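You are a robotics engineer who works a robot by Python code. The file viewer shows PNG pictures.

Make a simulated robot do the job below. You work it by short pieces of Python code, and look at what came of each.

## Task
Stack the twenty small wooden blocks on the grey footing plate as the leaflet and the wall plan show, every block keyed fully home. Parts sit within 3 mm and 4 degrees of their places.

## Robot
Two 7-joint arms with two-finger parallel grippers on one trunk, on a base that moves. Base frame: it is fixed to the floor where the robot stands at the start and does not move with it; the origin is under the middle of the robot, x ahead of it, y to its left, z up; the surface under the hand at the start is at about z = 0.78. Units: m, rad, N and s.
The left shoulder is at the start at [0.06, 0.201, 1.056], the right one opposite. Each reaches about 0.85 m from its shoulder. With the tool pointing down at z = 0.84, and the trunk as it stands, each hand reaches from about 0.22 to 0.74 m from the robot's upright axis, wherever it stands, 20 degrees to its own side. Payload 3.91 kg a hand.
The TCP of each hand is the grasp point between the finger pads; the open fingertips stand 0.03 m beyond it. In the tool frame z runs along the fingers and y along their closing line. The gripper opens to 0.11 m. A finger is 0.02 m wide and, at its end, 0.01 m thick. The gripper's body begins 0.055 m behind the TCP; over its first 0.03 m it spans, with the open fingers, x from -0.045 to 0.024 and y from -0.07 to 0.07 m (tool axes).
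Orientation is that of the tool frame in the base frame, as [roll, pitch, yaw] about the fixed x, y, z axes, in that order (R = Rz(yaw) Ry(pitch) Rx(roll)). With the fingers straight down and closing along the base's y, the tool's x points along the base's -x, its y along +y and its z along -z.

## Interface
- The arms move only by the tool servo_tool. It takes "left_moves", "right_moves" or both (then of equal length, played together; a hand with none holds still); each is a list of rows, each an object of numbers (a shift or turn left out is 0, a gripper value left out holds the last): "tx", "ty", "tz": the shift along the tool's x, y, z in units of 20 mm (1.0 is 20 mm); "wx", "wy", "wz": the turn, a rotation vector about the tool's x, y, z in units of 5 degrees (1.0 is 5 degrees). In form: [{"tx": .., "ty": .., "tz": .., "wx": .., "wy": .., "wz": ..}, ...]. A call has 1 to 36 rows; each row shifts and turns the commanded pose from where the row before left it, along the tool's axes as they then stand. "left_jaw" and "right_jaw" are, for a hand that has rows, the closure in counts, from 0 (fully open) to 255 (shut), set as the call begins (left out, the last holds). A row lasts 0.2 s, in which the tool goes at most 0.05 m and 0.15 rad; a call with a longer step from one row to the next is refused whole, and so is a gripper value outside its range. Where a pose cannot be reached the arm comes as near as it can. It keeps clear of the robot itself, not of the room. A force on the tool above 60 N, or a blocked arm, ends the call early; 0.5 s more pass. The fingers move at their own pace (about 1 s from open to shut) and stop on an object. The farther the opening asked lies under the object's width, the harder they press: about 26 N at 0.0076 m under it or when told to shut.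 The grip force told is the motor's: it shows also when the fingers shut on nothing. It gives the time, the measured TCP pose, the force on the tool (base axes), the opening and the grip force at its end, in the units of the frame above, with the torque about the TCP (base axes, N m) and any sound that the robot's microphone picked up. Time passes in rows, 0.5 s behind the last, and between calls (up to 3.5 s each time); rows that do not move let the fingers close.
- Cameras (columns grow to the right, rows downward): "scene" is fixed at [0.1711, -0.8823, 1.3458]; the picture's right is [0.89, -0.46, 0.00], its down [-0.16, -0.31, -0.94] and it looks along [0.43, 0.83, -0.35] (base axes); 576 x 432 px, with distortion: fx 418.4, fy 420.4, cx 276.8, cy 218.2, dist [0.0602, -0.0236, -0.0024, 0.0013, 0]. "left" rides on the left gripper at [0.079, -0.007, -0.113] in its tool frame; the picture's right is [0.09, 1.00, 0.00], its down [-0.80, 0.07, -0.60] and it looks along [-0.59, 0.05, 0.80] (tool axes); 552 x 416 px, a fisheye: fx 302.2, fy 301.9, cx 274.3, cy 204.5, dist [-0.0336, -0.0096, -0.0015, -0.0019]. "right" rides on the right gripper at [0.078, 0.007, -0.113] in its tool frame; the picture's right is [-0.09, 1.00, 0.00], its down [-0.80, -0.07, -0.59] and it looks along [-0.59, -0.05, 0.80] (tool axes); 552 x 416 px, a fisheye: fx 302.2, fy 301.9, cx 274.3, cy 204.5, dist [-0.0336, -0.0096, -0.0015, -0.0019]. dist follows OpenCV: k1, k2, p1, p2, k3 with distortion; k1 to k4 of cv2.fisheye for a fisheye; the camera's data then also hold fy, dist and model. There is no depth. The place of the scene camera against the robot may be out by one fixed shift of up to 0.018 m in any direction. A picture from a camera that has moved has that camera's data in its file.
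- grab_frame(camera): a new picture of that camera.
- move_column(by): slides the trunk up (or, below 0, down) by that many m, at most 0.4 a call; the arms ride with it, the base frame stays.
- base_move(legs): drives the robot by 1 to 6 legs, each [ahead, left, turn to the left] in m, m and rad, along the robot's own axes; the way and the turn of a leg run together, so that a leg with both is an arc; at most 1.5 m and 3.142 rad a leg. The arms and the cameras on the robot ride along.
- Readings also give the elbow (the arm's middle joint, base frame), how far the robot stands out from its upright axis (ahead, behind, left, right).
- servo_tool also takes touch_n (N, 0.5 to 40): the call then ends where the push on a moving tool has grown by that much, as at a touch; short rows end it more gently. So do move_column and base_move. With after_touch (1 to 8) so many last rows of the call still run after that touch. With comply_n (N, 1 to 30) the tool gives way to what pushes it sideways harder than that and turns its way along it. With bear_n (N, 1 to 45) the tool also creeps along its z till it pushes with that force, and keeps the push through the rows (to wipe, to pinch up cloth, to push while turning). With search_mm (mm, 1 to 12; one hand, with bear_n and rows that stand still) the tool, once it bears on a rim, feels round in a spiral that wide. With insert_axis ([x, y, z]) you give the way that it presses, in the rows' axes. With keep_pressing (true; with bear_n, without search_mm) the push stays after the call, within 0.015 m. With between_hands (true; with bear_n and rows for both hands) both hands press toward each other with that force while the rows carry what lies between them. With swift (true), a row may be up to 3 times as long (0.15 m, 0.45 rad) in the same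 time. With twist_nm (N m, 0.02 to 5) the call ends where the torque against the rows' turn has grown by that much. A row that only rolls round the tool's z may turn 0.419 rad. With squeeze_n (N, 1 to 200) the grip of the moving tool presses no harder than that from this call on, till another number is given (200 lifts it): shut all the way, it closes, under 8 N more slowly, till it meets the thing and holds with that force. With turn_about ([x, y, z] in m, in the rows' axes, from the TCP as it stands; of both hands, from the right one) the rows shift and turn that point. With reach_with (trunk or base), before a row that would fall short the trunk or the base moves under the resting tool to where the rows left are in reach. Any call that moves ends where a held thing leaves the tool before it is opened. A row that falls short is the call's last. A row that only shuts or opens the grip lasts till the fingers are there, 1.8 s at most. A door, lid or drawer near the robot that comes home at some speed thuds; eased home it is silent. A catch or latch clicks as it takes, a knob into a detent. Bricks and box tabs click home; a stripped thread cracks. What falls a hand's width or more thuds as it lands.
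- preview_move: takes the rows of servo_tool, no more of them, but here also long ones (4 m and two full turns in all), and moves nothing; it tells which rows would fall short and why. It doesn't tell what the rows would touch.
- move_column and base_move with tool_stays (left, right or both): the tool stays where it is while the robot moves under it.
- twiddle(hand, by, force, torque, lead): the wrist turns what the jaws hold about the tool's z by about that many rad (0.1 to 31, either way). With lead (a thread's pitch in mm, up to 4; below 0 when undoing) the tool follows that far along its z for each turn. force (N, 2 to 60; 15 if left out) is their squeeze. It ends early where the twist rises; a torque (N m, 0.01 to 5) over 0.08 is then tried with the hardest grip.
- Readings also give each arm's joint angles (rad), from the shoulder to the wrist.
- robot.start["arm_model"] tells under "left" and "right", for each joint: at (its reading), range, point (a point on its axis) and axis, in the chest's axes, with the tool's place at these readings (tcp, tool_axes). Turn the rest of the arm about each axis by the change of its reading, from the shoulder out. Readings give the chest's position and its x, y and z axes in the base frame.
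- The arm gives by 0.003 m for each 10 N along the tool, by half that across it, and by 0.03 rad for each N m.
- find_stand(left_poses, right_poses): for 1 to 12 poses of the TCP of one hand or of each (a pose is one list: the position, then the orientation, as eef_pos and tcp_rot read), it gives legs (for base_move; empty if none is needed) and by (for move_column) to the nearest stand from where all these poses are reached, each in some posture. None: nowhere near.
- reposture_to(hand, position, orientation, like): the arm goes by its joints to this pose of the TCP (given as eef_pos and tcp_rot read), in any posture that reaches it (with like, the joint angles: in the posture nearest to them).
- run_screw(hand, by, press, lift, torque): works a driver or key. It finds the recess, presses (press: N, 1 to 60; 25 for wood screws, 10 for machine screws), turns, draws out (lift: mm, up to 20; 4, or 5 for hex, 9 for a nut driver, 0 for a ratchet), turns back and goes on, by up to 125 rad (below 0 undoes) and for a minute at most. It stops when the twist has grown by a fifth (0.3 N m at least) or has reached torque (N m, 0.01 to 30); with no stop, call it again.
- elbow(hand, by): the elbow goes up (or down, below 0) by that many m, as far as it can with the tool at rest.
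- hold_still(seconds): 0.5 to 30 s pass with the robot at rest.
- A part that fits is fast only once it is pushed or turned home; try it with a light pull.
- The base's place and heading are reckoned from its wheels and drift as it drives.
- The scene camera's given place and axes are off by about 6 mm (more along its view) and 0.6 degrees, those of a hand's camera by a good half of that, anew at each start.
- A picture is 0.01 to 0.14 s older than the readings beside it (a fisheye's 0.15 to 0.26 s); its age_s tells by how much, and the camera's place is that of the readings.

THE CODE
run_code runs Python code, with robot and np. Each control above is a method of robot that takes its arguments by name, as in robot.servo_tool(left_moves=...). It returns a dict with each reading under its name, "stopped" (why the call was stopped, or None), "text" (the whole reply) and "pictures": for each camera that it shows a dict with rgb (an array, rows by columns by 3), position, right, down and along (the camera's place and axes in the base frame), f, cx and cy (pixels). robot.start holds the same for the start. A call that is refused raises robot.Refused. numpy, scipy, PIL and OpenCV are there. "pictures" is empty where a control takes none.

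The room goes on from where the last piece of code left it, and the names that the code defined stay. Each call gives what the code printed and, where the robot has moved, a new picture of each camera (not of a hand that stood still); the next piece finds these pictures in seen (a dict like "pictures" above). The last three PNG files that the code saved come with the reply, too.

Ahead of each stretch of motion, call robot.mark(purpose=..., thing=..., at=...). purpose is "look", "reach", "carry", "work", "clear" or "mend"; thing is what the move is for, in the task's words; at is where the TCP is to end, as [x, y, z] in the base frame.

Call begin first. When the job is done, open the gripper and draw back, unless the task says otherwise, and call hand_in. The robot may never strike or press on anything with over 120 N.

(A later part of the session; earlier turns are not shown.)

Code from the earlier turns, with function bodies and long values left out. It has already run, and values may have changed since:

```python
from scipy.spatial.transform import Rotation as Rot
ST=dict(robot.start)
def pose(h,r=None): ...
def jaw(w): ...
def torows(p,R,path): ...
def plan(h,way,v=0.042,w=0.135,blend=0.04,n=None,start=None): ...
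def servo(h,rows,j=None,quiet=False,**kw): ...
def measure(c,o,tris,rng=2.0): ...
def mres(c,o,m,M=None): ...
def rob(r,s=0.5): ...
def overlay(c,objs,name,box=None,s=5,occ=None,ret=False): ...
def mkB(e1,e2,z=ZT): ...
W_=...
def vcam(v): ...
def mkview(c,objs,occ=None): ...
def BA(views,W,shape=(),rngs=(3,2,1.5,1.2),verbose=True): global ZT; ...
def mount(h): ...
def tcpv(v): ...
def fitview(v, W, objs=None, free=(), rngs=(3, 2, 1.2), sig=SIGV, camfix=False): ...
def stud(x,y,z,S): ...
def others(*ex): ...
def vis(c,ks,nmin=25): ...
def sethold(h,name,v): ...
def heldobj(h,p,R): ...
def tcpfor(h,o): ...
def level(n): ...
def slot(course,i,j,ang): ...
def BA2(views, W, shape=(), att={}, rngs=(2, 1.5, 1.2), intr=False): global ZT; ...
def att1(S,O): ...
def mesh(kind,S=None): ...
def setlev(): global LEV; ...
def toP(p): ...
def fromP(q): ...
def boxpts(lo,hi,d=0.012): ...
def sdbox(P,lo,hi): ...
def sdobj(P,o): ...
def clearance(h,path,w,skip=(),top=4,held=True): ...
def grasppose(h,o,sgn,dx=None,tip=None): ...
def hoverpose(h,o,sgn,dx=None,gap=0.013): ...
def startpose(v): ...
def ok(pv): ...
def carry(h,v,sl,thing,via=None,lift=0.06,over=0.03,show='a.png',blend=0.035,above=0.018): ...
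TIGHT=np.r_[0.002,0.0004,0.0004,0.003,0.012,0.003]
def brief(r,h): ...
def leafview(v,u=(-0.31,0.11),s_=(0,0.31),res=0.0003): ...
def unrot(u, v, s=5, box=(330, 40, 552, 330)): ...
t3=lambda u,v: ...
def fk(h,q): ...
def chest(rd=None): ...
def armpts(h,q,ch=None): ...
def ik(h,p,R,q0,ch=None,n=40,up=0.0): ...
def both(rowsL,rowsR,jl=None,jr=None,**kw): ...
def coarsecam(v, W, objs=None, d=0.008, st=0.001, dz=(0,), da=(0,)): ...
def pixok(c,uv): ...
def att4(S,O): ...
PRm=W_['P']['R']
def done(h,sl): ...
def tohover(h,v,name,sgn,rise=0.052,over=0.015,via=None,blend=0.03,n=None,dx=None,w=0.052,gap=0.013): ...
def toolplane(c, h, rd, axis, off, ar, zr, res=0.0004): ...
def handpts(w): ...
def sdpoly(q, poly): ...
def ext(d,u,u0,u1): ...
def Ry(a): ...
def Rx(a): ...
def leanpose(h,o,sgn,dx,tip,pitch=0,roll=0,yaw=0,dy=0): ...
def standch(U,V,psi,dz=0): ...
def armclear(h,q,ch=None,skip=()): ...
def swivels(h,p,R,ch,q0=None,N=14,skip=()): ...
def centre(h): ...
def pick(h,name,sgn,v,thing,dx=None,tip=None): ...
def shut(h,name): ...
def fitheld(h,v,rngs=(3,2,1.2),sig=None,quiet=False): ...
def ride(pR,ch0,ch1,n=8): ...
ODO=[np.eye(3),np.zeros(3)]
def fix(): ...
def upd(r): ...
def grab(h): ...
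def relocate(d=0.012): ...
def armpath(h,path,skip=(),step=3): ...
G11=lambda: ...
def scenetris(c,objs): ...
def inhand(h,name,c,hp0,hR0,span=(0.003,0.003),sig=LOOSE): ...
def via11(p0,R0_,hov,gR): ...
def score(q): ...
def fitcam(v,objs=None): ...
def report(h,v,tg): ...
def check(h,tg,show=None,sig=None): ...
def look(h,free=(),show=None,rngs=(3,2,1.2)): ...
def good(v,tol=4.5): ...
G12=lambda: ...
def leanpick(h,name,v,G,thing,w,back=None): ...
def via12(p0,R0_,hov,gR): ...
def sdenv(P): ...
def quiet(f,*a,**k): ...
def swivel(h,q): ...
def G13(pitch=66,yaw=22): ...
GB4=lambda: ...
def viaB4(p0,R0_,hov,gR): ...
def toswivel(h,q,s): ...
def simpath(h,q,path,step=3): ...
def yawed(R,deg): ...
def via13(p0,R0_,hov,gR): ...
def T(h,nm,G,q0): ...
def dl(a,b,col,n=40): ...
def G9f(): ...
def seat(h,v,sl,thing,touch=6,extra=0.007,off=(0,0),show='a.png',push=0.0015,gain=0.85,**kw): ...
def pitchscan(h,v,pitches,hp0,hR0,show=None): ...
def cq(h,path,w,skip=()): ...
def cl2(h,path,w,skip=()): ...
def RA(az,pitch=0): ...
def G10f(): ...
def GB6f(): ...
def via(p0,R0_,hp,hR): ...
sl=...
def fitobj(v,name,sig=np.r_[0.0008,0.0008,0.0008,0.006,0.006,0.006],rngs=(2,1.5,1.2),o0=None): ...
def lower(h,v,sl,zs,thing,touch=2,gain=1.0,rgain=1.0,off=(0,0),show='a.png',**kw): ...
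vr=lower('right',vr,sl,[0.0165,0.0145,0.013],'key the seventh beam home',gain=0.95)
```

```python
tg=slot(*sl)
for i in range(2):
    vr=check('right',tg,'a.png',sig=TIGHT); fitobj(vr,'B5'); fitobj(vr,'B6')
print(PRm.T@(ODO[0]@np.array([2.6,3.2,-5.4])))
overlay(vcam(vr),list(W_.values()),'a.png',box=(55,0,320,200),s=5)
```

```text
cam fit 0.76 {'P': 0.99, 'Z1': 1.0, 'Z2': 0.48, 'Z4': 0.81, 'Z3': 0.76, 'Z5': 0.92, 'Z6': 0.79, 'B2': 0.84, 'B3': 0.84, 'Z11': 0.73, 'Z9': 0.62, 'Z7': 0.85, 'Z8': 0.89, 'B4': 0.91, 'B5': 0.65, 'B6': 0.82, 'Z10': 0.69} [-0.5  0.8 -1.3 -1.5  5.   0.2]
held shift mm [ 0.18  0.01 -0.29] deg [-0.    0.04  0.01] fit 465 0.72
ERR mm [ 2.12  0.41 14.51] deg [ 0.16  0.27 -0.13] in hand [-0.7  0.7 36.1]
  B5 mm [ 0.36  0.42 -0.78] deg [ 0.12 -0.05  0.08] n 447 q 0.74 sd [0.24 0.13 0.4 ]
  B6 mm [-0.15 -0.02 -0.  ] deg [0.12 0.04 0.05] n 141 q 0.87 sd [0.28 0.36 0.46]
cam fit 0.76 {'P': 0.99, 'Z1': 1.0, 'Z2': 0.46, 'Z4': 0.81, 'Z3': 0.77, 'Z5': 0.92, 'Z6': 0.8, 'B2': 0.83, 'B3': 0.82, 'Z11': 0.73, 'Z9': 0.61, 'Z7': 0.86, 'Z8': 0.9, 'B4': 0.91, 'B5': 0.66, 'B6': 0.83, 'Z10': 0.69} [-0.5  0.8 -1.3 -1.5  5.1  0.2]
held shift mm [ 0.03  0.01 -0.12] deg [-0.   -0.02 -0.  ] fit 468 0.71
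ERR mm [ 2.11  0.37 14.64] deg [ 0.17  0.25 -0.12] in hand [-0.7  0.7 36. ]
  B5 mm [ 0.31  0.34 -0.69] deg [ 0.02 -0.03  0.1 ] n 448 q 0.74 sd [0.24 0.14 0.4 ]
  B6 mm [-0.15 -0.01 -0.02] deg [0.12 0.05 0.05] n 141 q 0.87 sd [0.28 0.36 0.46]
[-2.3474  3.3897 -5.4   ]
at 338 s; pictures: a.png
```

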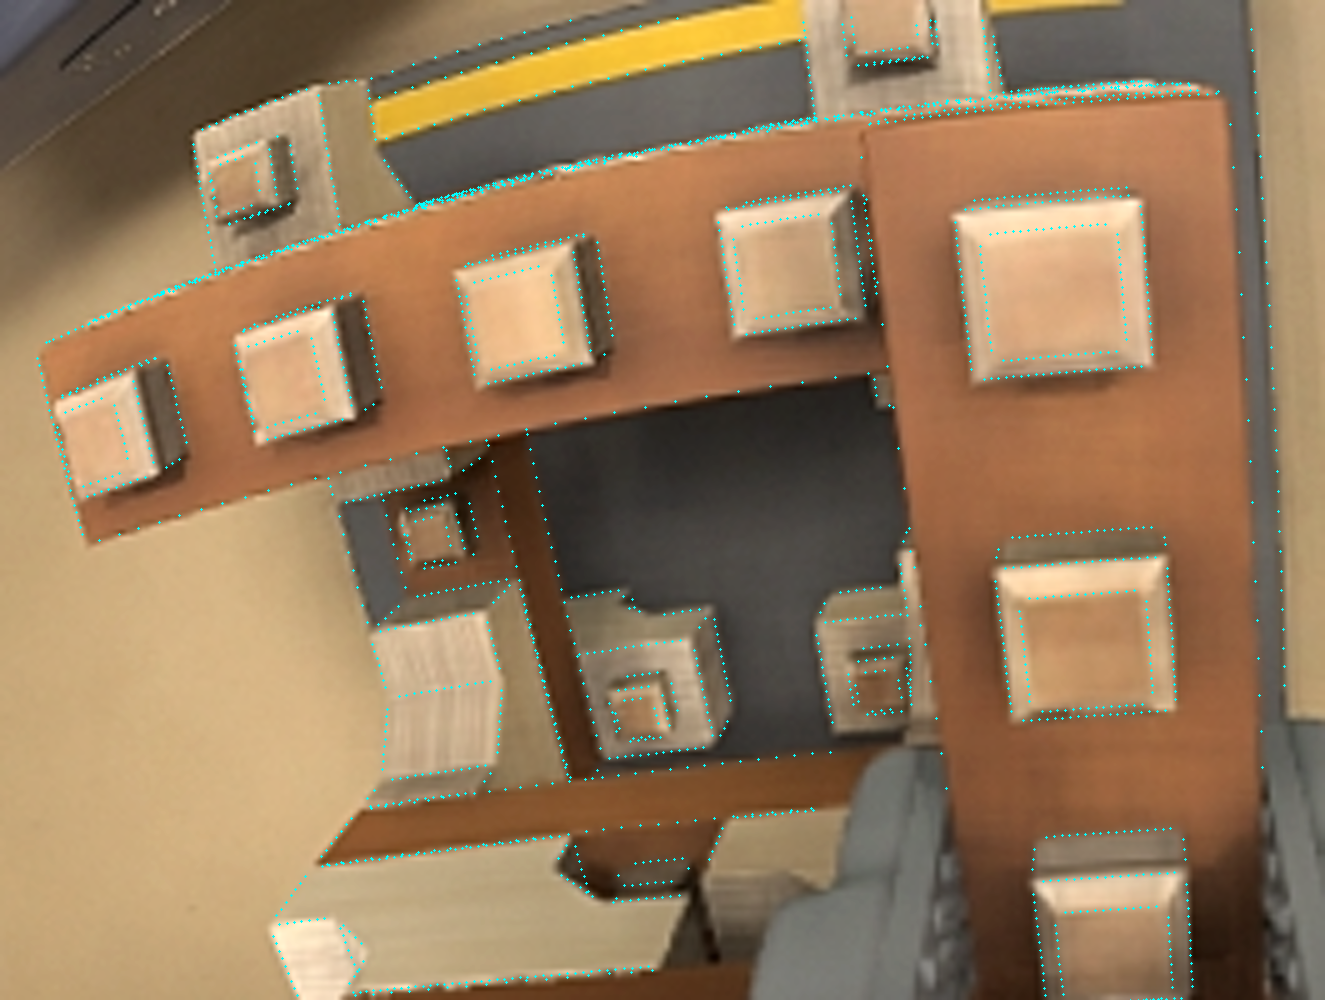

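```python
vr=lower('right',vr,sl,[0.0135,0.0125,0.0118],'key the seventh beam home',gain=0.95,rgain=0.6); fitobj(vr,'B5'); fitobj(vr,'B6');
```

```text
right t 338.3 pos [0.4452, 0.0982, 1.0616] F [1.7, 0.2, -1.5] M [-0.03, 0.0, -0.01] w 0.0289 
cam fit 0.77 {'P': 0.95, 'Z1': 0.94, 'Z2': 0.43, 'Z4': 0.81, 'Z3': 0.73, 'Z5': 0.74, 'Z6': 0.83, 'B2': 0.79, 'B3': 0.6, 'Z11': 0.72, 'Z9': 0.51, 'Z7': 0.86, 'Z8': 0.9, 'B4': 0.89, 'B5': 0.8, 'B6': 0.88, 'Z12': 0.71, 'Z10': 0.71} [ 1.6  0.9 -2.4 -4.1  7.  -4.4]
held shift mm [-0.12 -0.04  0.08] deg [ 0.   -0.13  0.04] fit 475 0.71
ERR mm [-0.75 -0.36 11.7 ] deg [ 0.14  0.05 -0.11] in hand [-0.8  0.7 36.1]
  B5 mm [ 0.26  0.25 -0.62] deg [ 0.44 -0.07  0.07] n 447 q 0.86 sd [0.22 0.1  0.36]
  B6 mm [ 0.07  0.02 -0.09] deg [0.09 0.06 0.1 ] n 125 q 0.86 sd [0.41 0.42 0.54]
at 338 s; pictures: scene, right, a.png
```

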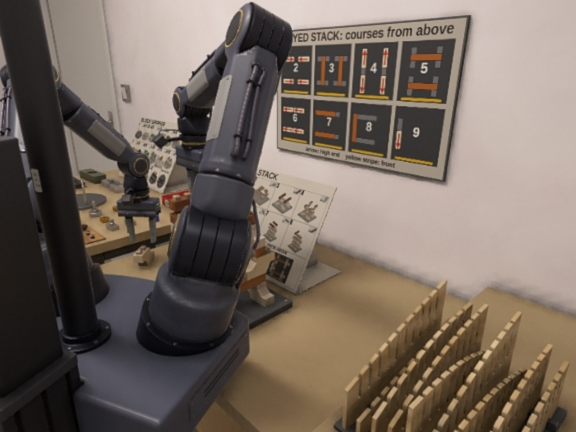

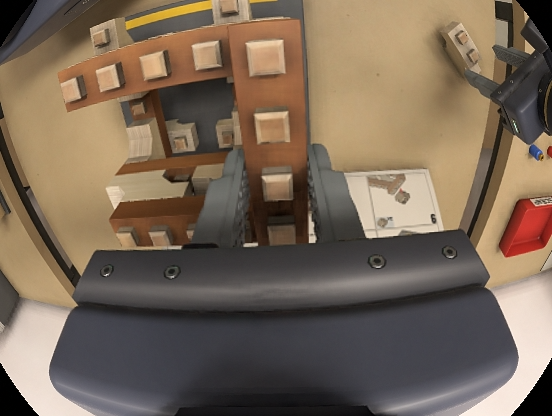

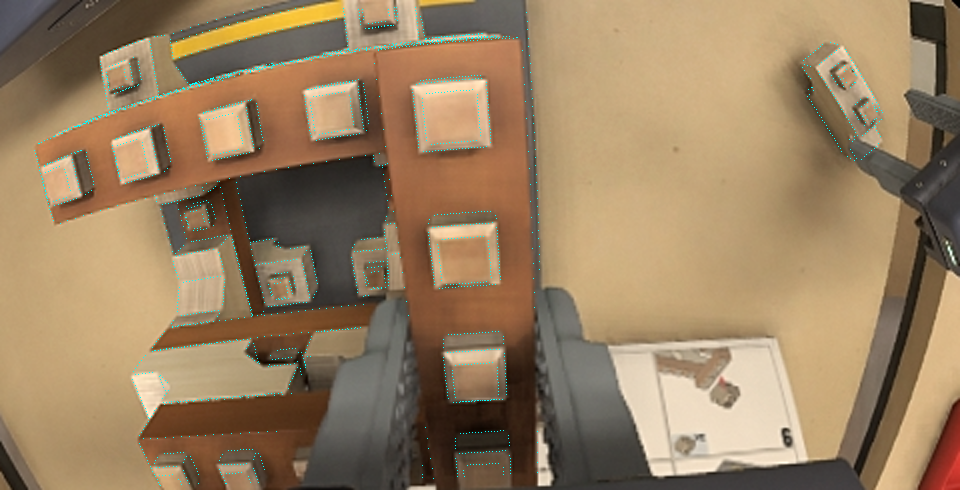

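```python
zs=list(np.arange(0.0114,0.0069,-0.0005))+[0.006,0.005,0.004,0.003,0.0021,0.0014,0.0009,0.0004,0.0]
vr=lower('right',vr,sl,zs,'key the seventh beam home',touch=2.0,gain=0.9,rgain=0.5,off=(0.0001,0.0001),comply_n=1.2); fitobj(vr,'B5'); fitobj(vr,'B6');
```

```text
right t 340.0 pos [0.4449, 0.0975, 1.0605] F [-0.5, -1.1, -0.6] M [-0.03, 0.0, 0.0] w 0.0289 STOP: stopped in row 6 (right hand): the force on the tool changed by as much as 
cam fit 0.77 {'P': 1.0, 'Z1': 1.0, 'Z2': 0.48, 'Z4': 0.86, 'Z3': 0.74, 'Z5': 0.9, 'Z6': 0.84, 'B2': 0.84, 'B3': 0.79, 'Z11': 0.89, 'Z9': 0.55, 'Z7': 0.84, 'Z8': 0.91, 'B4': 0.88, 'B5': 0.67, 'B6': 0.89, 'Z12': 0.74, 'Z10': 0.69} [ 1.4 -1.5 -0.2 -3.7  6.3 -2.8]
held shift mm [-0.08 -0.02  0.22] deg [ 0.02  0.05 -0.  ] fit 471 0.7
ERR mm [0.25 0.84 9.1 ] deg [ 0.11  0.11 -0.17] in hand [-0.9  0.7 36.3]
  B5 mm [ 0.41  0.48 -0.94] deg [ 0.36 -0.04  0.02] n 459 q 0.79 sd [0.22 0.11 0.36]
  B6 mm [-0.07  0.14  0.01] deg [0.05 0.08 0.05] n 120 q 0.93 sd [0.34 0.39 0.5 ]
at 340 s; pictures: scene, a.png
```

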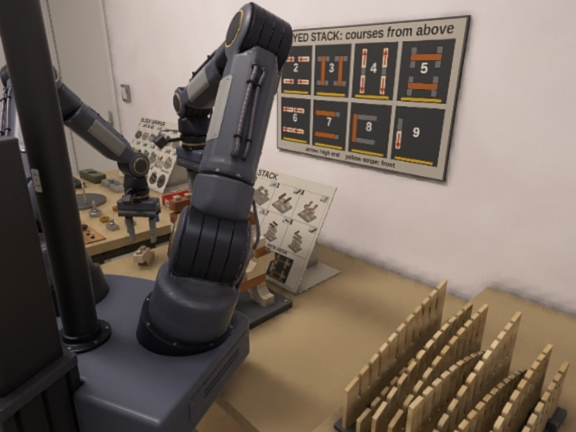

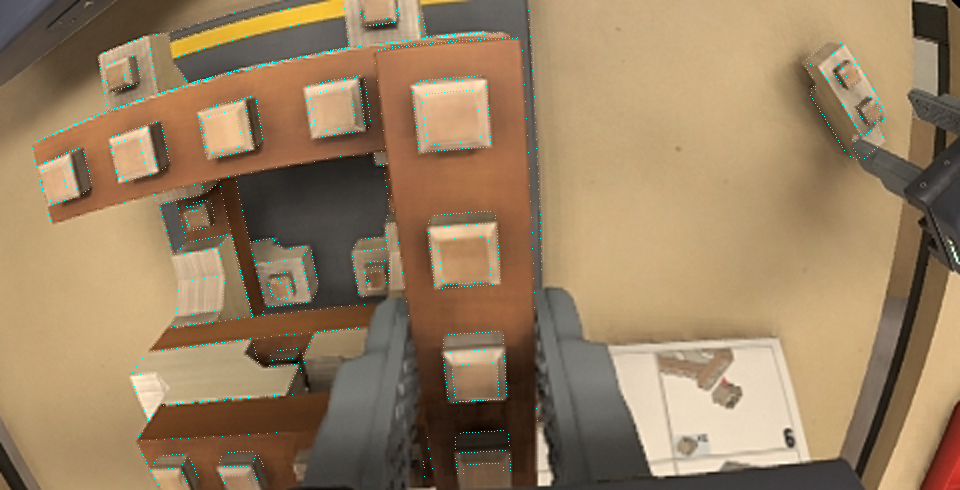

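```python
zs=[0.0091,0.0089]+list(np.arange(0.0085,0.0069,-0.0005))+[0.006,0.005,0.004,0.003,0.0021,0.0014,0.0009,0.0004,0.0]
vr=lower('right',vr,sl,zs,'key the seventh beam home',touch=2.6,gain=0.9,rgain=0.5,off=(0.00015,0.0002),comply_n=1.0); fitobj(vr,'B5'); fitobj(vr,'B6');
```

```text
right t 343.2 pos [0.446, 0.0955, 1.0514] F [0.3, 2.1, 1.4] M [0.06, -0.08, 0.01] w 0.0289 
cam fit 0.78 {'P': 0.99, 'Z1': 1.0, 'Z2': 0.37, 'Z4': 0.9, 'Z3': 0.76, 'Z5': 0.85, 'Z6': 0.88, 'B2': 0.88, 'B3': 0.71, 'Z11': 0.74, 'Z9': 0.65, 'Z7': 0.83, 'Z8': 0.9, 'B4': 0.88, 'B5': 0.77, 'B6': 0.93, 'Z10': 0.65} [ 0.8 -0.  -1.4  0.3  2.4 -0.2]
held shift mm [ 0.13  0.03 -0.2 ] deg [ 0.01  0.05 -0.01] fit 474 0.7
ERR mm [-0.24 -0.    1.37] deg [ 0.13  0.18 -0.08] in hand [-0.7  0.7 36.1]
  B5 mm [ 0.25  0.25 -0.56] deg [ 0.32 -0.09 -0.04] n 463 q 0.82 sd [0.21 0.09 0.33]
  B6 mm [ 0.25 -0.02  0.07] deg [0.13 0.   0.03] n 90 q 0.95 sd [0.38 0.41 0.5 ]
at 343 s; pictures: scene, right, a.png
```

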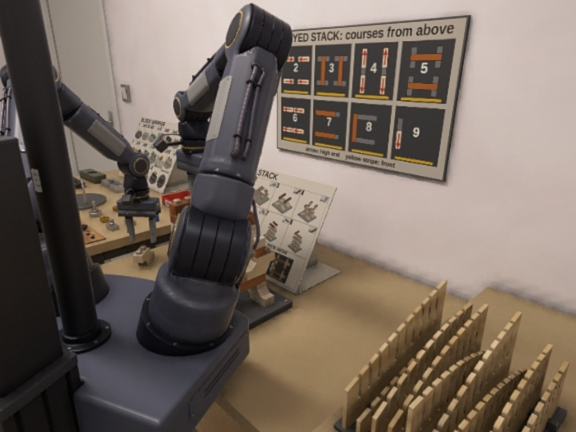

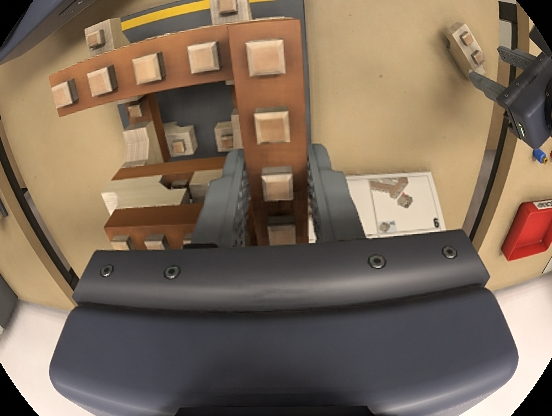

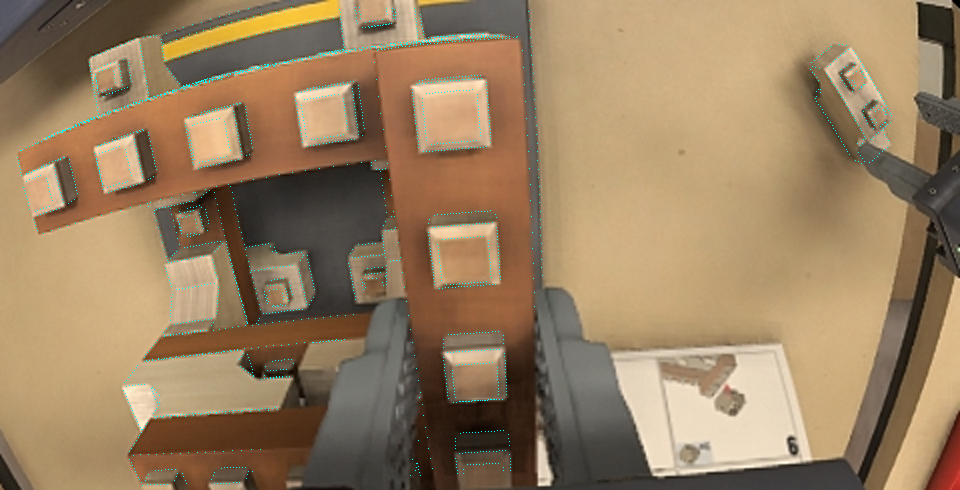

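```python
p0,R0_=pose('right'); d=PRm@np.array([-0.0002,0,0])
rows=torows(p0,R0_,[(p0+d+[0,0,-z],R0_) for z in(0.0004,0.0008,0.0012,0.0016,0.0019)])+[{}]*2
robot.mark(purpose='work',thing='key the seventh beam home',at=(p0+[0,0,-0.0015]).tolist())
r=servo('right',rows,touch_n=1.8); vr=check('right',tg,'a.png',sig=TIGHT); fitobj(vr,'B5'); fitobj(vr,'B6');
```

```text
right t 344.5 pos [0.4457, 0.0969, 1.0523] F [0.6, -0.7, -0.4] M [0.03, -0.04, -0.01] w 0.0289 STOP: stopped in row 4 (right hand): the force on the tool changed by as much as 
cam fit 0.78 {'P': 1.0, 'Z1': 0.89, 'Z2': 0.49, 'Z4': 0.91, 'Z3': 0.75, 'Z5': 0.56, 'Z6': 0.82, 'B2': 0.87, 'B3': 0.68, 'Z11': 0.79, 'Z9': 0.59, 'Z7': 0.88, 'Z8': 0.9, 'B4': 0.84, 'B5': 0.78, 'B6': 0.98, 'Z10': 0.65} [ 0.5 -0.9 -0.9 -2.6  3.2 -1.9]
held shift mm [ 0.07 -0.   -0.12] deg [ 0.01  0.01 -0.01] fit 477 0.7
ERR mm [-0.35 -0.12  1.2 ] deg [ 0.08  0.01 -0.03] in hand [-0.6  0.7 36. ]
  B5 mm [ 0.25  0.22 -0.56] deg [ 0.33 -0.11 -0.04] n 459 q 0.81 sd [0.21 0.1  0.32]
  B6 mm [ 0.14 -0.03  0.07] deg [ 0.14 -0.    0.02] n 90 q 0.98 sd [0.35 0.39 0.49]
at 345 s; pictures: scene, a.png
```

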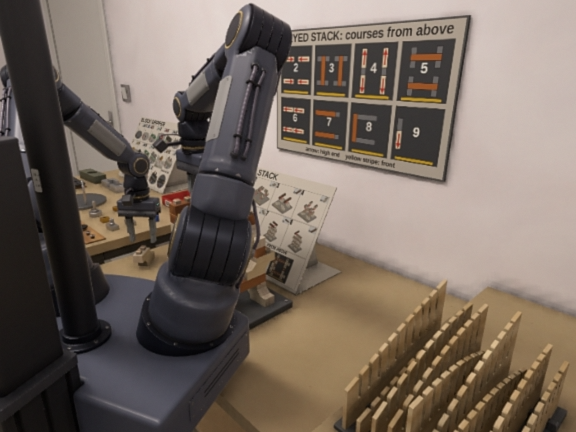

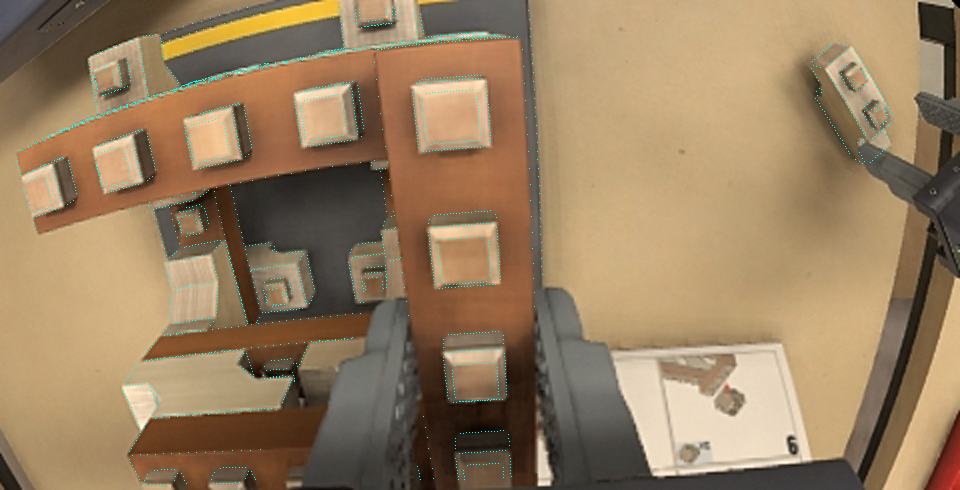

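```python
done('right',sl)
p0,R0_=startpose(vr); end=p0+PRm@[0.045,0,0.072]
rows,path=plan('right',[(p0+[0,0,0.05],R0_),(end,R0_)],start=(p0,R0_),blend=0.02,v=0.03); clearance('right',path,0.05)
robot.mark(purpose='clear',thing='seventh beam',at=end.tolist())
r=servo('right',[{},{},{}]+rows,jaw(0.05)); vr=look('right',[],'a.png')
for n in('B7','B5','B6'): fitobj(vr,n,sig=np.r_[0.001,0.001,0.002,0.02,0.02,0.01])
```

```text
clear: finger-B7 10mm@0, finger-B5 39mm@0, finger-B6 40mm@0, finger-Z2 52mm@0
right t 347.2 pos [0.458, 0.0534, 1.1218] F [-0.2, -0.6, 0.4] M [0.02, -0.01, 0.01] w 0.0498 
cam fit 0.77 {'P': 0.98, 'Z1': 0.97, 'Z2': 0.54, 'Z4': 0.81, 'Z3': 0.78, 'Z5': 0.96, 'Z6': 0.73, 'B1': 0.56, 'B2': 0.88, 'B3': 0.72, 'Z11': 0.73, 'Z9': 0.68, 'Z7': 0.88, 'Z8': 0.87, 'B4': 0.87, 'B5': 0.68, 'B6': 0.83, 'B7': 0.8, 'Z12': 0.76, 'Z13': 0.71, 'Z10': 0.78} [-1.4 -0.7 -0.4 -1.8  7.3 -2.2]
  B7 mm [-0.1   0.16 -0.13] deg [ 0.24  0.07 -0.03] n 366 q 0.8 sd [0.14 0.18 0.4 ]
  B5 mm [ 0.04 -0.33 -0.38] deg [-1.01  0.09 -0.07] n 366 q 0.72 sd [0.27 0.17 0.69]
  B6 mm [ 0.06  0.1  -0.17] deg [0.24 0.4  0.01] n 179 q 0.85 sd [0.29 0.47 0.81]
at 347 s; pictures: scene, right, a.png
```

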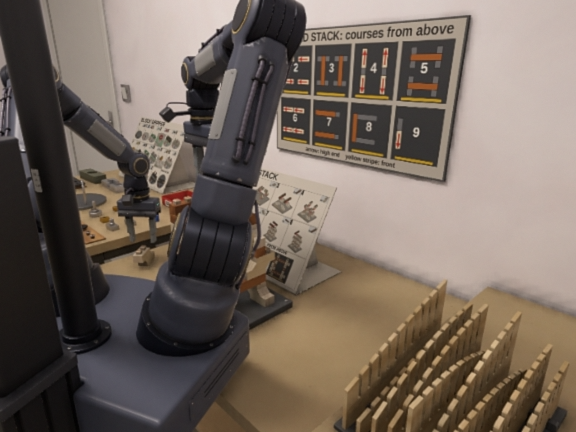

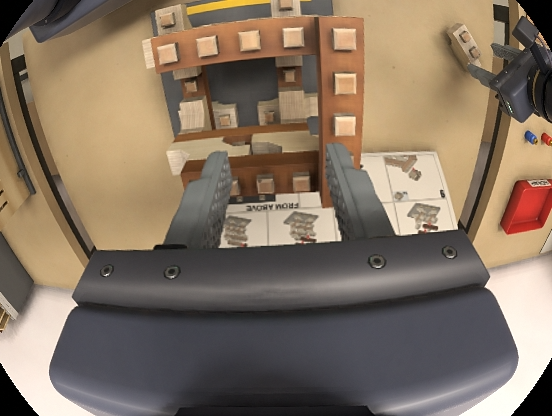

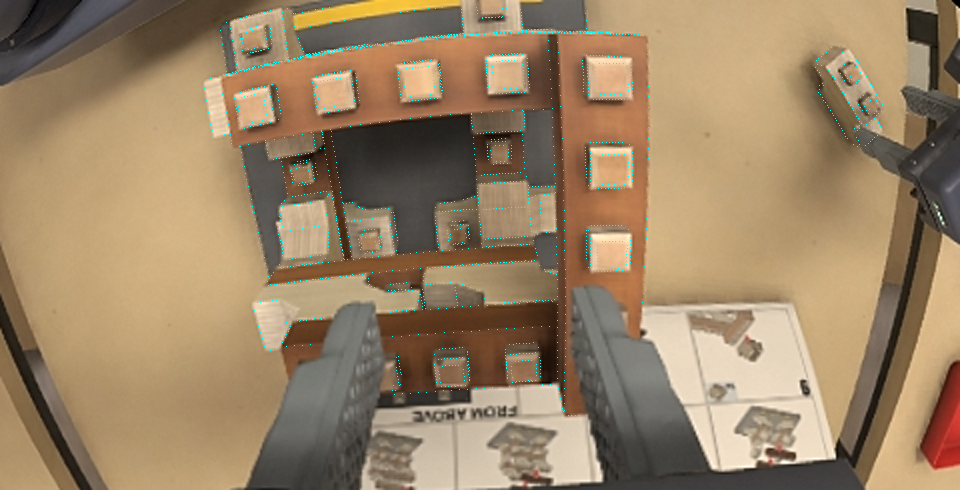

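```python
p0,R0_=startpose(vr); Rp=Rot.from_rotvec(PRm@np.array([0,np.radians(35),0])).as_matrix()@RA(-90); pp=fromP([0.175,0.035,0.31]); print((PRm.T@Rp).round(2))
rows,path=plan('right',[(fromP([0.08,0.02,0.335]),(Rot.from_matrix(R0_)*Rot.from_rotvec(Rot.from_matrix(R0_.T@Rp).as_rotvec()*0.5)).as_matrix()),(pp,Rp)],start=(p0,R0_),blend=0.06); cl=clearance('right',path,0.05); simpath('right',np.array(ST['right_joint angles']),path)
if cl[0][1][0]>0.02 and ok(robot.preview_move(right_moves=rows)):
    robot.mark(purpose='clear',thing='seventh beam',at=pp.tolist()); r=servo('right',rows)
    vr=look('right',[],'b.png')
    vl=look('left',['Z3'])
    vl=pick('left','Z3',1,vl,'stepped block 13',dx=-0.006)
    if vl: overlay(vcam(vl),list(W_.values()),'a.png',box=(40,0,520,245))
```

```text
[[-0.   -0.82 -0.57]
 [-1.   -0.    0.  ]
 [-0.    0.57 -0.82]]
  clear: finger-B7 49mm@0, finger-B6 78mm@1, finger-B5 81mm@0, finger-Z10 99mm@1
  arm: 0:upper-Z9 179 s-25 | 3:upper-Z9 179 s-25 | 6:upper-Z9 179 s-29 | 7:upper-Z9 179 s-29 [ 0.01 -0.26 -0.22  2.17  0.24  1.05  0.06]
right t 349.9 pos [0.5555, -0.1446, 1.1098] F [0.1, 1.1, -0.1] M [0.01, 0.0, 0.01] w 0.0498 
cam fit 0.84 {'P': 0.99, 'Z2': 0.58, 'Z4': 0.98, 'Z3': 0.71, 'Z5': 0.84, 'Z6': 0.92, 'B1': 0.92, 'B2': 0.91, 'B3': 0.86, 'Z11': 0.89, 'Z9': 0.56, 'Z7': 0.86, 'Z8': 0.8, 'B4': 0.85, 'B5': 0.52, 'B6': 0.91, 'B7': 0.92, 'Z12': 0.82, 'Z13': 0.83, 'Z10': 0.84} [-0.8  0.4  0.8  0.8  4.2 -1.9]
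cam fit 0.74 {'Z3': 0.74} [0.4 1.7 0.9 0.1 0.4 0. ]
  Z3 fit (354, 0.74) shift mm [-0.4 -1.8  0. ] deg -0.0
  clear: finger-Z3 10mm@3, finger-table 13mm@7, body-Z3 41mm@7, body-sideL 66mm@7
left t 352.8 pos [0.3362, 0.335, 0.8259] F [-0.1, 0.1, -0.3] M [0.03, 0.03, 0.04] w 0.052 
left t 353.9 pos [0.3359, 0.3352, 0.8257] F [-1.2, 1.0, 1.8] M [0.05, 0.01, 0.01] w 0.029 
in hand [ 5.7  1.  44. ] quality 0.74
at 354 s; pictures: scene, right, left, b.png, a.png
```

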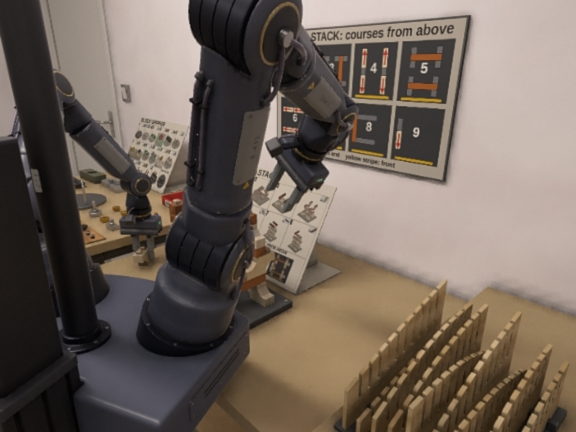

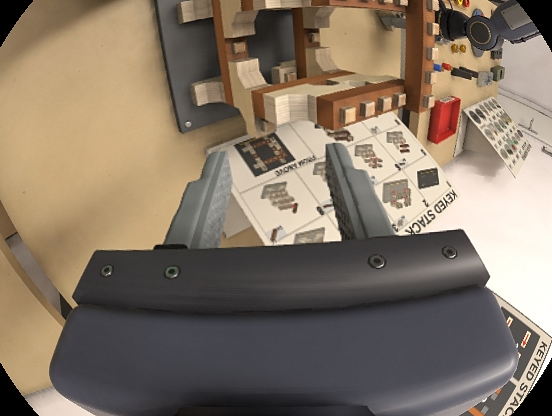

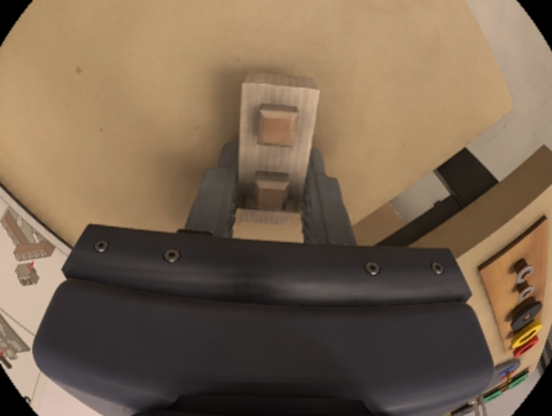

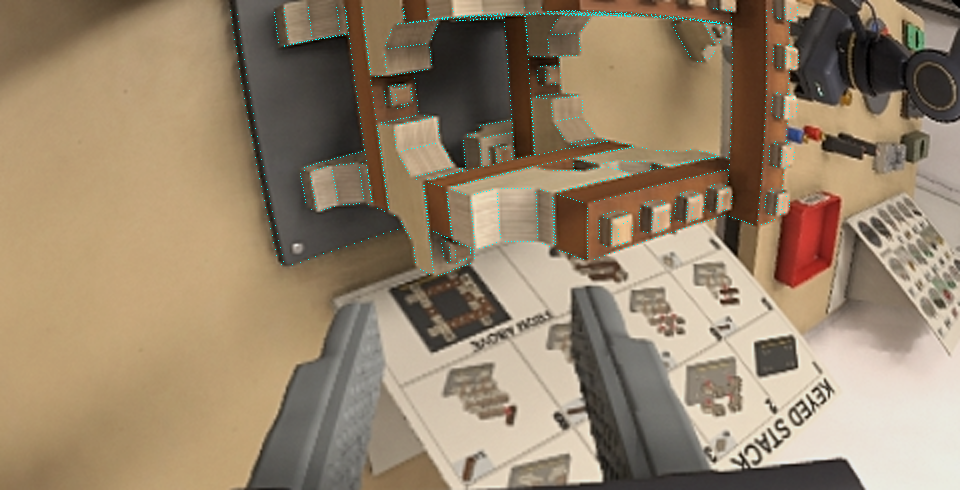

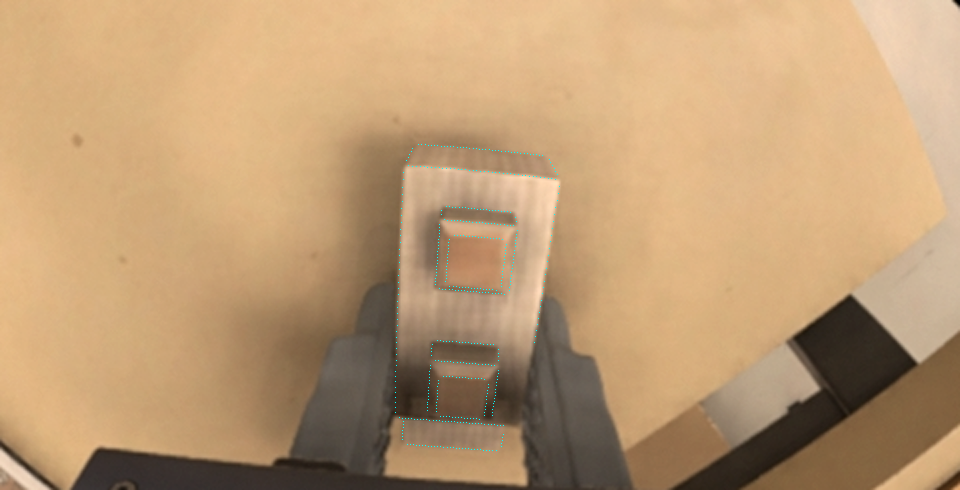

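```python
sl=(9,-3,-1,-90)
def via(p0,R0_,hov,gR): return [(p0+PRm@[0.008,0,0.07],R0_),(hov+PRm@[-0.135,0,0.022],gR),(hov+PRm@[-0.006,0,0.024],gR)]
tg=slot(*sl); gp,gR=tcpfor('left',tg); p0,R0_=startpose(vl); hov=gp+[0,0,0.018]; print((PRm.T@gR).round(2),toP(gp))
rows,path=plan('left',via(p0,R0_,hov,gR)+[(hov,gR)],start=(p0,R0_),blend=0.06); simpath('left',np.array(ST['left_joint angles']),path); cl=clearance('left',path[1:],0.029,top=8)
if cl[0][1][0]>0.005: vl=carry('left',vl,sl,'stepped block 13',via=via,blend=0.06)
```

```text
[[ 0. -1.  0.]
 [-1. -0. -0.]
 [ 0. -0. -1.]] [-0.089  -0.0242  0.2854]
  arm: 0:fore-tray 176 s25 | 3:fore-B7 197 s28 | 6:fore-B7 219 s31 | 9:upper-B7 223 s33 | 12:upper-B7 222 s34 | 13:fore-B7 215 s34 [-0.15  0.41  0.62  1.78 -0.5   1.32  0.54]
  clear: held-B7 9mm@12, finger-B7 24mm@12, held-B5 34mm@12, held-table 38mm@0, held-B6 50mm@12, finger-B5 50mm@12, finger-table 52mm@0, held-Z2 57mm@12
  clear: held-B7 9mm@12, finger-B7 24mm@12, held-B5 34mm@12, held-table 38mm@0
left t 357.1 pos [0.4228, 0.0886, 1.0993] F [0.2, 0.6, -0.5] M [0.04, -0.05, -0.02] w 0.029 
cam fit 0.75 {'P': 0.91, 'Z1': 0.68, 'Z2': 0.5, 'Z4': 0.81, 'Z5': 0.67, 'Z6': 0.83, 'B2': 0.86, 'B3': 0.83, 'Z11': 0.6, 'Z9': 0.51, 'Z7': 0.8, 'Z8': 0.88, 'B4': 0.87, 'B5': 0.74, 'B6': 0.77, 'B7': 0.76, 'Z10': 0.64} [-1.7 -0.5 -1.1 -4.8  5.5 -2.2]
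held shift mm [ 0.06 -0.07 -0.23] deg [ 0.01 -0.02  0.06] fit 409 0.78
ERR mm [ 2.22  0.45 18.32] deg [-0.22  0.24  0.02] in hand [ 5.7  0.9 43.8]
at 357 s; pictures: scene, left, a.png
```

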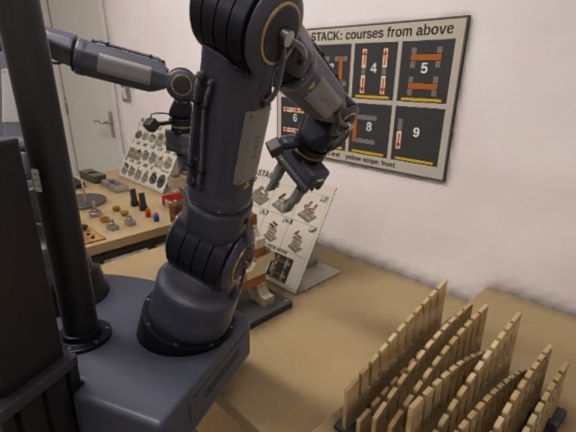

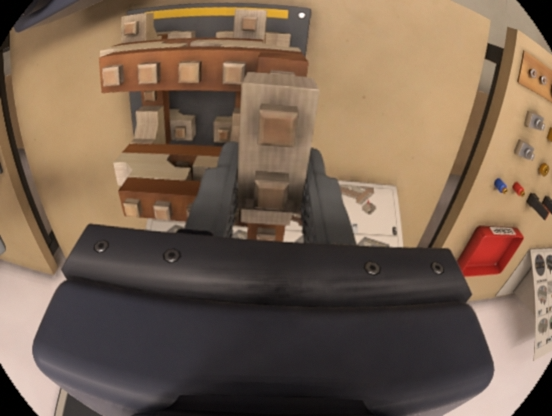

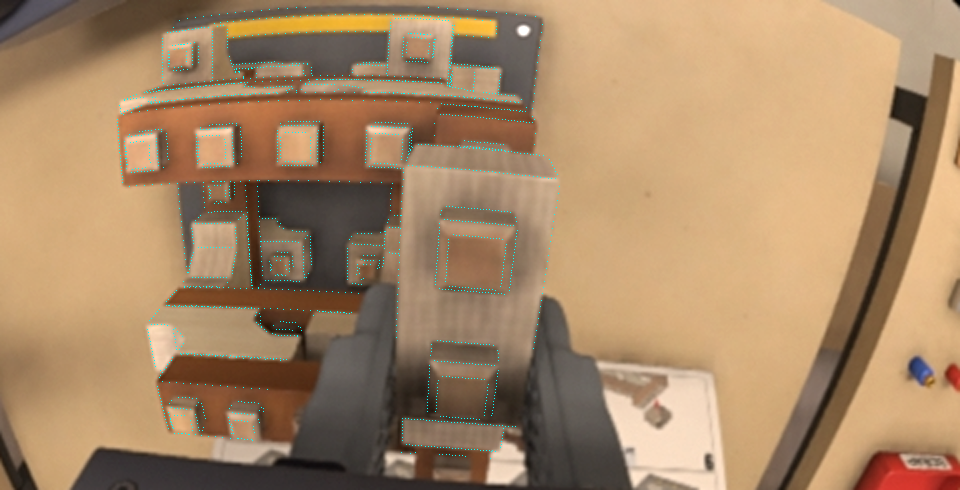

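```python
vl=lower('left',vl,sl,[0.0165,0.0145,0.013,0.012],'key stepped block 13 home',gain=0.9,rgain=0.7); fitobj(vl,'B7')
def side(show='b.png',o0=None):
    c=grab('right'); v=mkview(c,vis(c,others('Z3')),list(W_)); fitcam(v); fitobj(v,'B7'); fitobj(v,'Z3',sig=np.r_[0.0005,0.002,0.002,0.004,0.004,0.004]); overlay(vcam(v),list(W_.values()),show,box=(330,0,530,150),s=6); return v
vr=side()
```

```text
left t 358.3 pos [0.4219, 0.0897, 1.096] F [0.3, -1.1, -0.8] M [0.01, -0.04, 0.03] w 0.029 
cam fit 0.75 {'P': 0.91, 'Z1': 0.52, 'Z2': 0.52, 'Z4': 0.79, 'Z5': 0.68, 'Z6': 0.71, 'B2': 0.86, 'B3': 0.82, 'Z11': 0.59, 'Z9': 0.6, 'Z7': 0.82, 'Z8': 0.85, 'B4': 0.88, 'B5': 0.75, 'B6': 0.89, 'B7': 0.72, 'Z10': 0.63} [ 0.6 -0.3 -1.4 -4.3  4.5 -2.9]
held shift mm [ 0.04 -0.05 -0.01] deg [0.03 0.04 0.05] fit 423 0.79
ERR mm [-0.62 -0.3  13.82] deg [-0.17  0.24 -0.06] in hand [ 5.8  0.8 43.8]
  B7 mm [-0.16 -0.04  0.11] deg [ 0.02 -0.01 -0.09] n 73 q 0.72 sd [0.26 0.26 0.69]
cam fit 0.83 {'P': 0.98, 'Z2': 0.8, 'Z4': 0.91, 'Z5': 0.87, 'Z6': 0.94, 'B1': 0.88, 'B2': 0.86, 'B3': 0.8, 'Z11': 0.91, 'Z9': 0.64, 'Z7': 0.89, 'Z8': 0.83, 'B4': 0.88, 'B5': 0.45, 'B6': 0.89, 'B7': 0.65, 'Z12': 0.84, 'Z13': 0.9, 'Z10': 0.93} [ 0.  -0.8  2.1  0.5  5.7 -3.7]
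  B7 mm [0.17 0.07 0.11] deg [ 0.12 -0.02  0.05] n 168 q 0.67 sd [0.64 0.3  0.37]
  Z3 mm [ 0.11  0.6  -0.36] deg [-0.03  0.05 -0.02] n 127 q 0.73 sd [0.48 0.27 0.26]
at 358 s; pictures: scene, left, a.png, b.png
```

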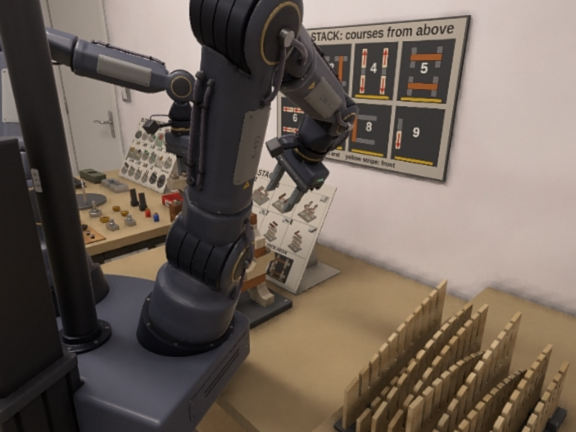

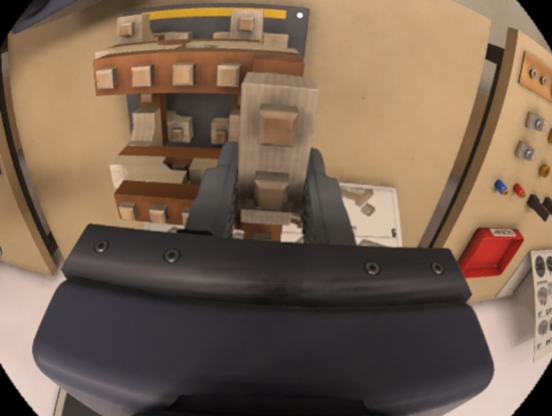

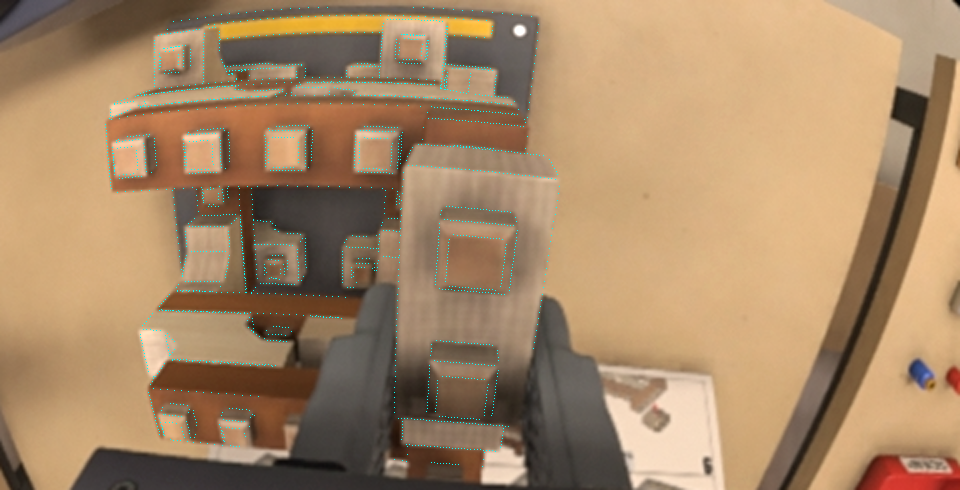

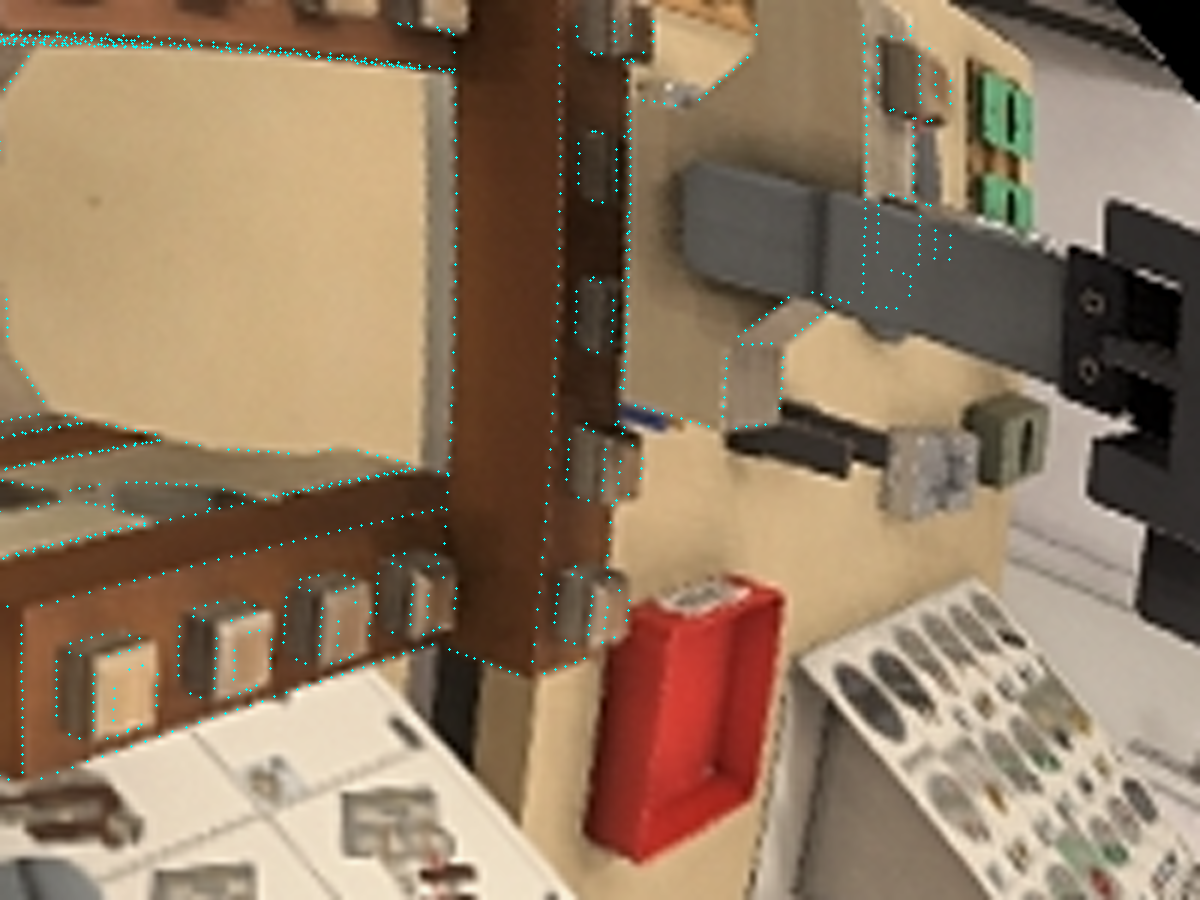

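```python
zs=[0.0128,0.012]+list(np.arange(0.0113,0.0069,-0.0006))+[0.006,0.005,0.004,0.003,0.0021,0.0014,0.0009,0.0004,-0.0001,-0.0005]
vl=lower('left',vl,sl,zs,'key stepped block 13 home',touch=2.2,gain=0.85,rgain=0.5,off=(-0.0001,-0.0003),comply_n=1.0); fitobj(vl,'B7'); vr=side()
```

```text
left t 362.3 pos [0.421, 0.09, 1.084] F [-0.5, -0.2, -0.6] M [0.02, 0.0, 0.03] w 0.029 STOP: stopped in row 18 (left hand): the force on the tool changed by as much as 
cam fit 0.74 {'P': 0.91, 'Z1': 0.64, 'Z2': 0.54, 'Z4': 0.82, 'Z5': 0.68, 'Z6': 0.68, 'B2': 0.92, 'B3': 0.84, 'Z11': 0.53, 'Z9': 0.6, 'Z7': 0.78, 'Z8': 0.84, 'B4': 0.89, 'B5': 0.75, 'B6': 0.95, 'B7': 0.66, 'Z10': 0.6} [-1.5 -0.3  0.3 -5.   3.  -2.9]
held shift mm [ 0.03 -0.01 -0.02] deg [0.01 0.03 0.  ] fit 410 0.82
ERR mm [ 0.05 -0.31  1.14] deg [ 0.22 -0.2  -0.06] in hand [ 5.8  0.8 43.8]
  B7 mm [ 0.06  0.   -0.05] deg [ 0.04  0.   -0.07] n 68 q 0.62 sd [0.22 0.27 0.71]
cam fit 0.82 {'P': 0.95, 'Z2': 0.8, 'Z4': 0.89, 'Z5': 0.84, 'Z6': 0.94, 'B1': 0.89, 'B2': 0.87, 'B3': 0.74, 'Z11': 0.96, 'Z9': 0.65, 'Z7': 0.86, 'Z8': 0.81, 'B4': 0.87, 'B5': 0.45, 'B6': 0.89, 'B7': 0.63, 'Z12': 0.85, 'Z13': 0.88, 'Z10': 0.91} [-0.1 -0.9  2.2  0.4  5.9 -3.9]
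  B7 mm [0.17 0.25 0.21] deg [ 0.03 -0.05  0.  ] n 136 q 0.65 sd [0.66 0.34 0.4 ]
  Z3 mm [ 0.04  0.38 -0.5 ] deg [-0.03  0.02 -0.01] n 117 q 0.68 sd [0.47 0.24 0.28]
at 362 s; pictures: scene, left, a.png, b.png
```

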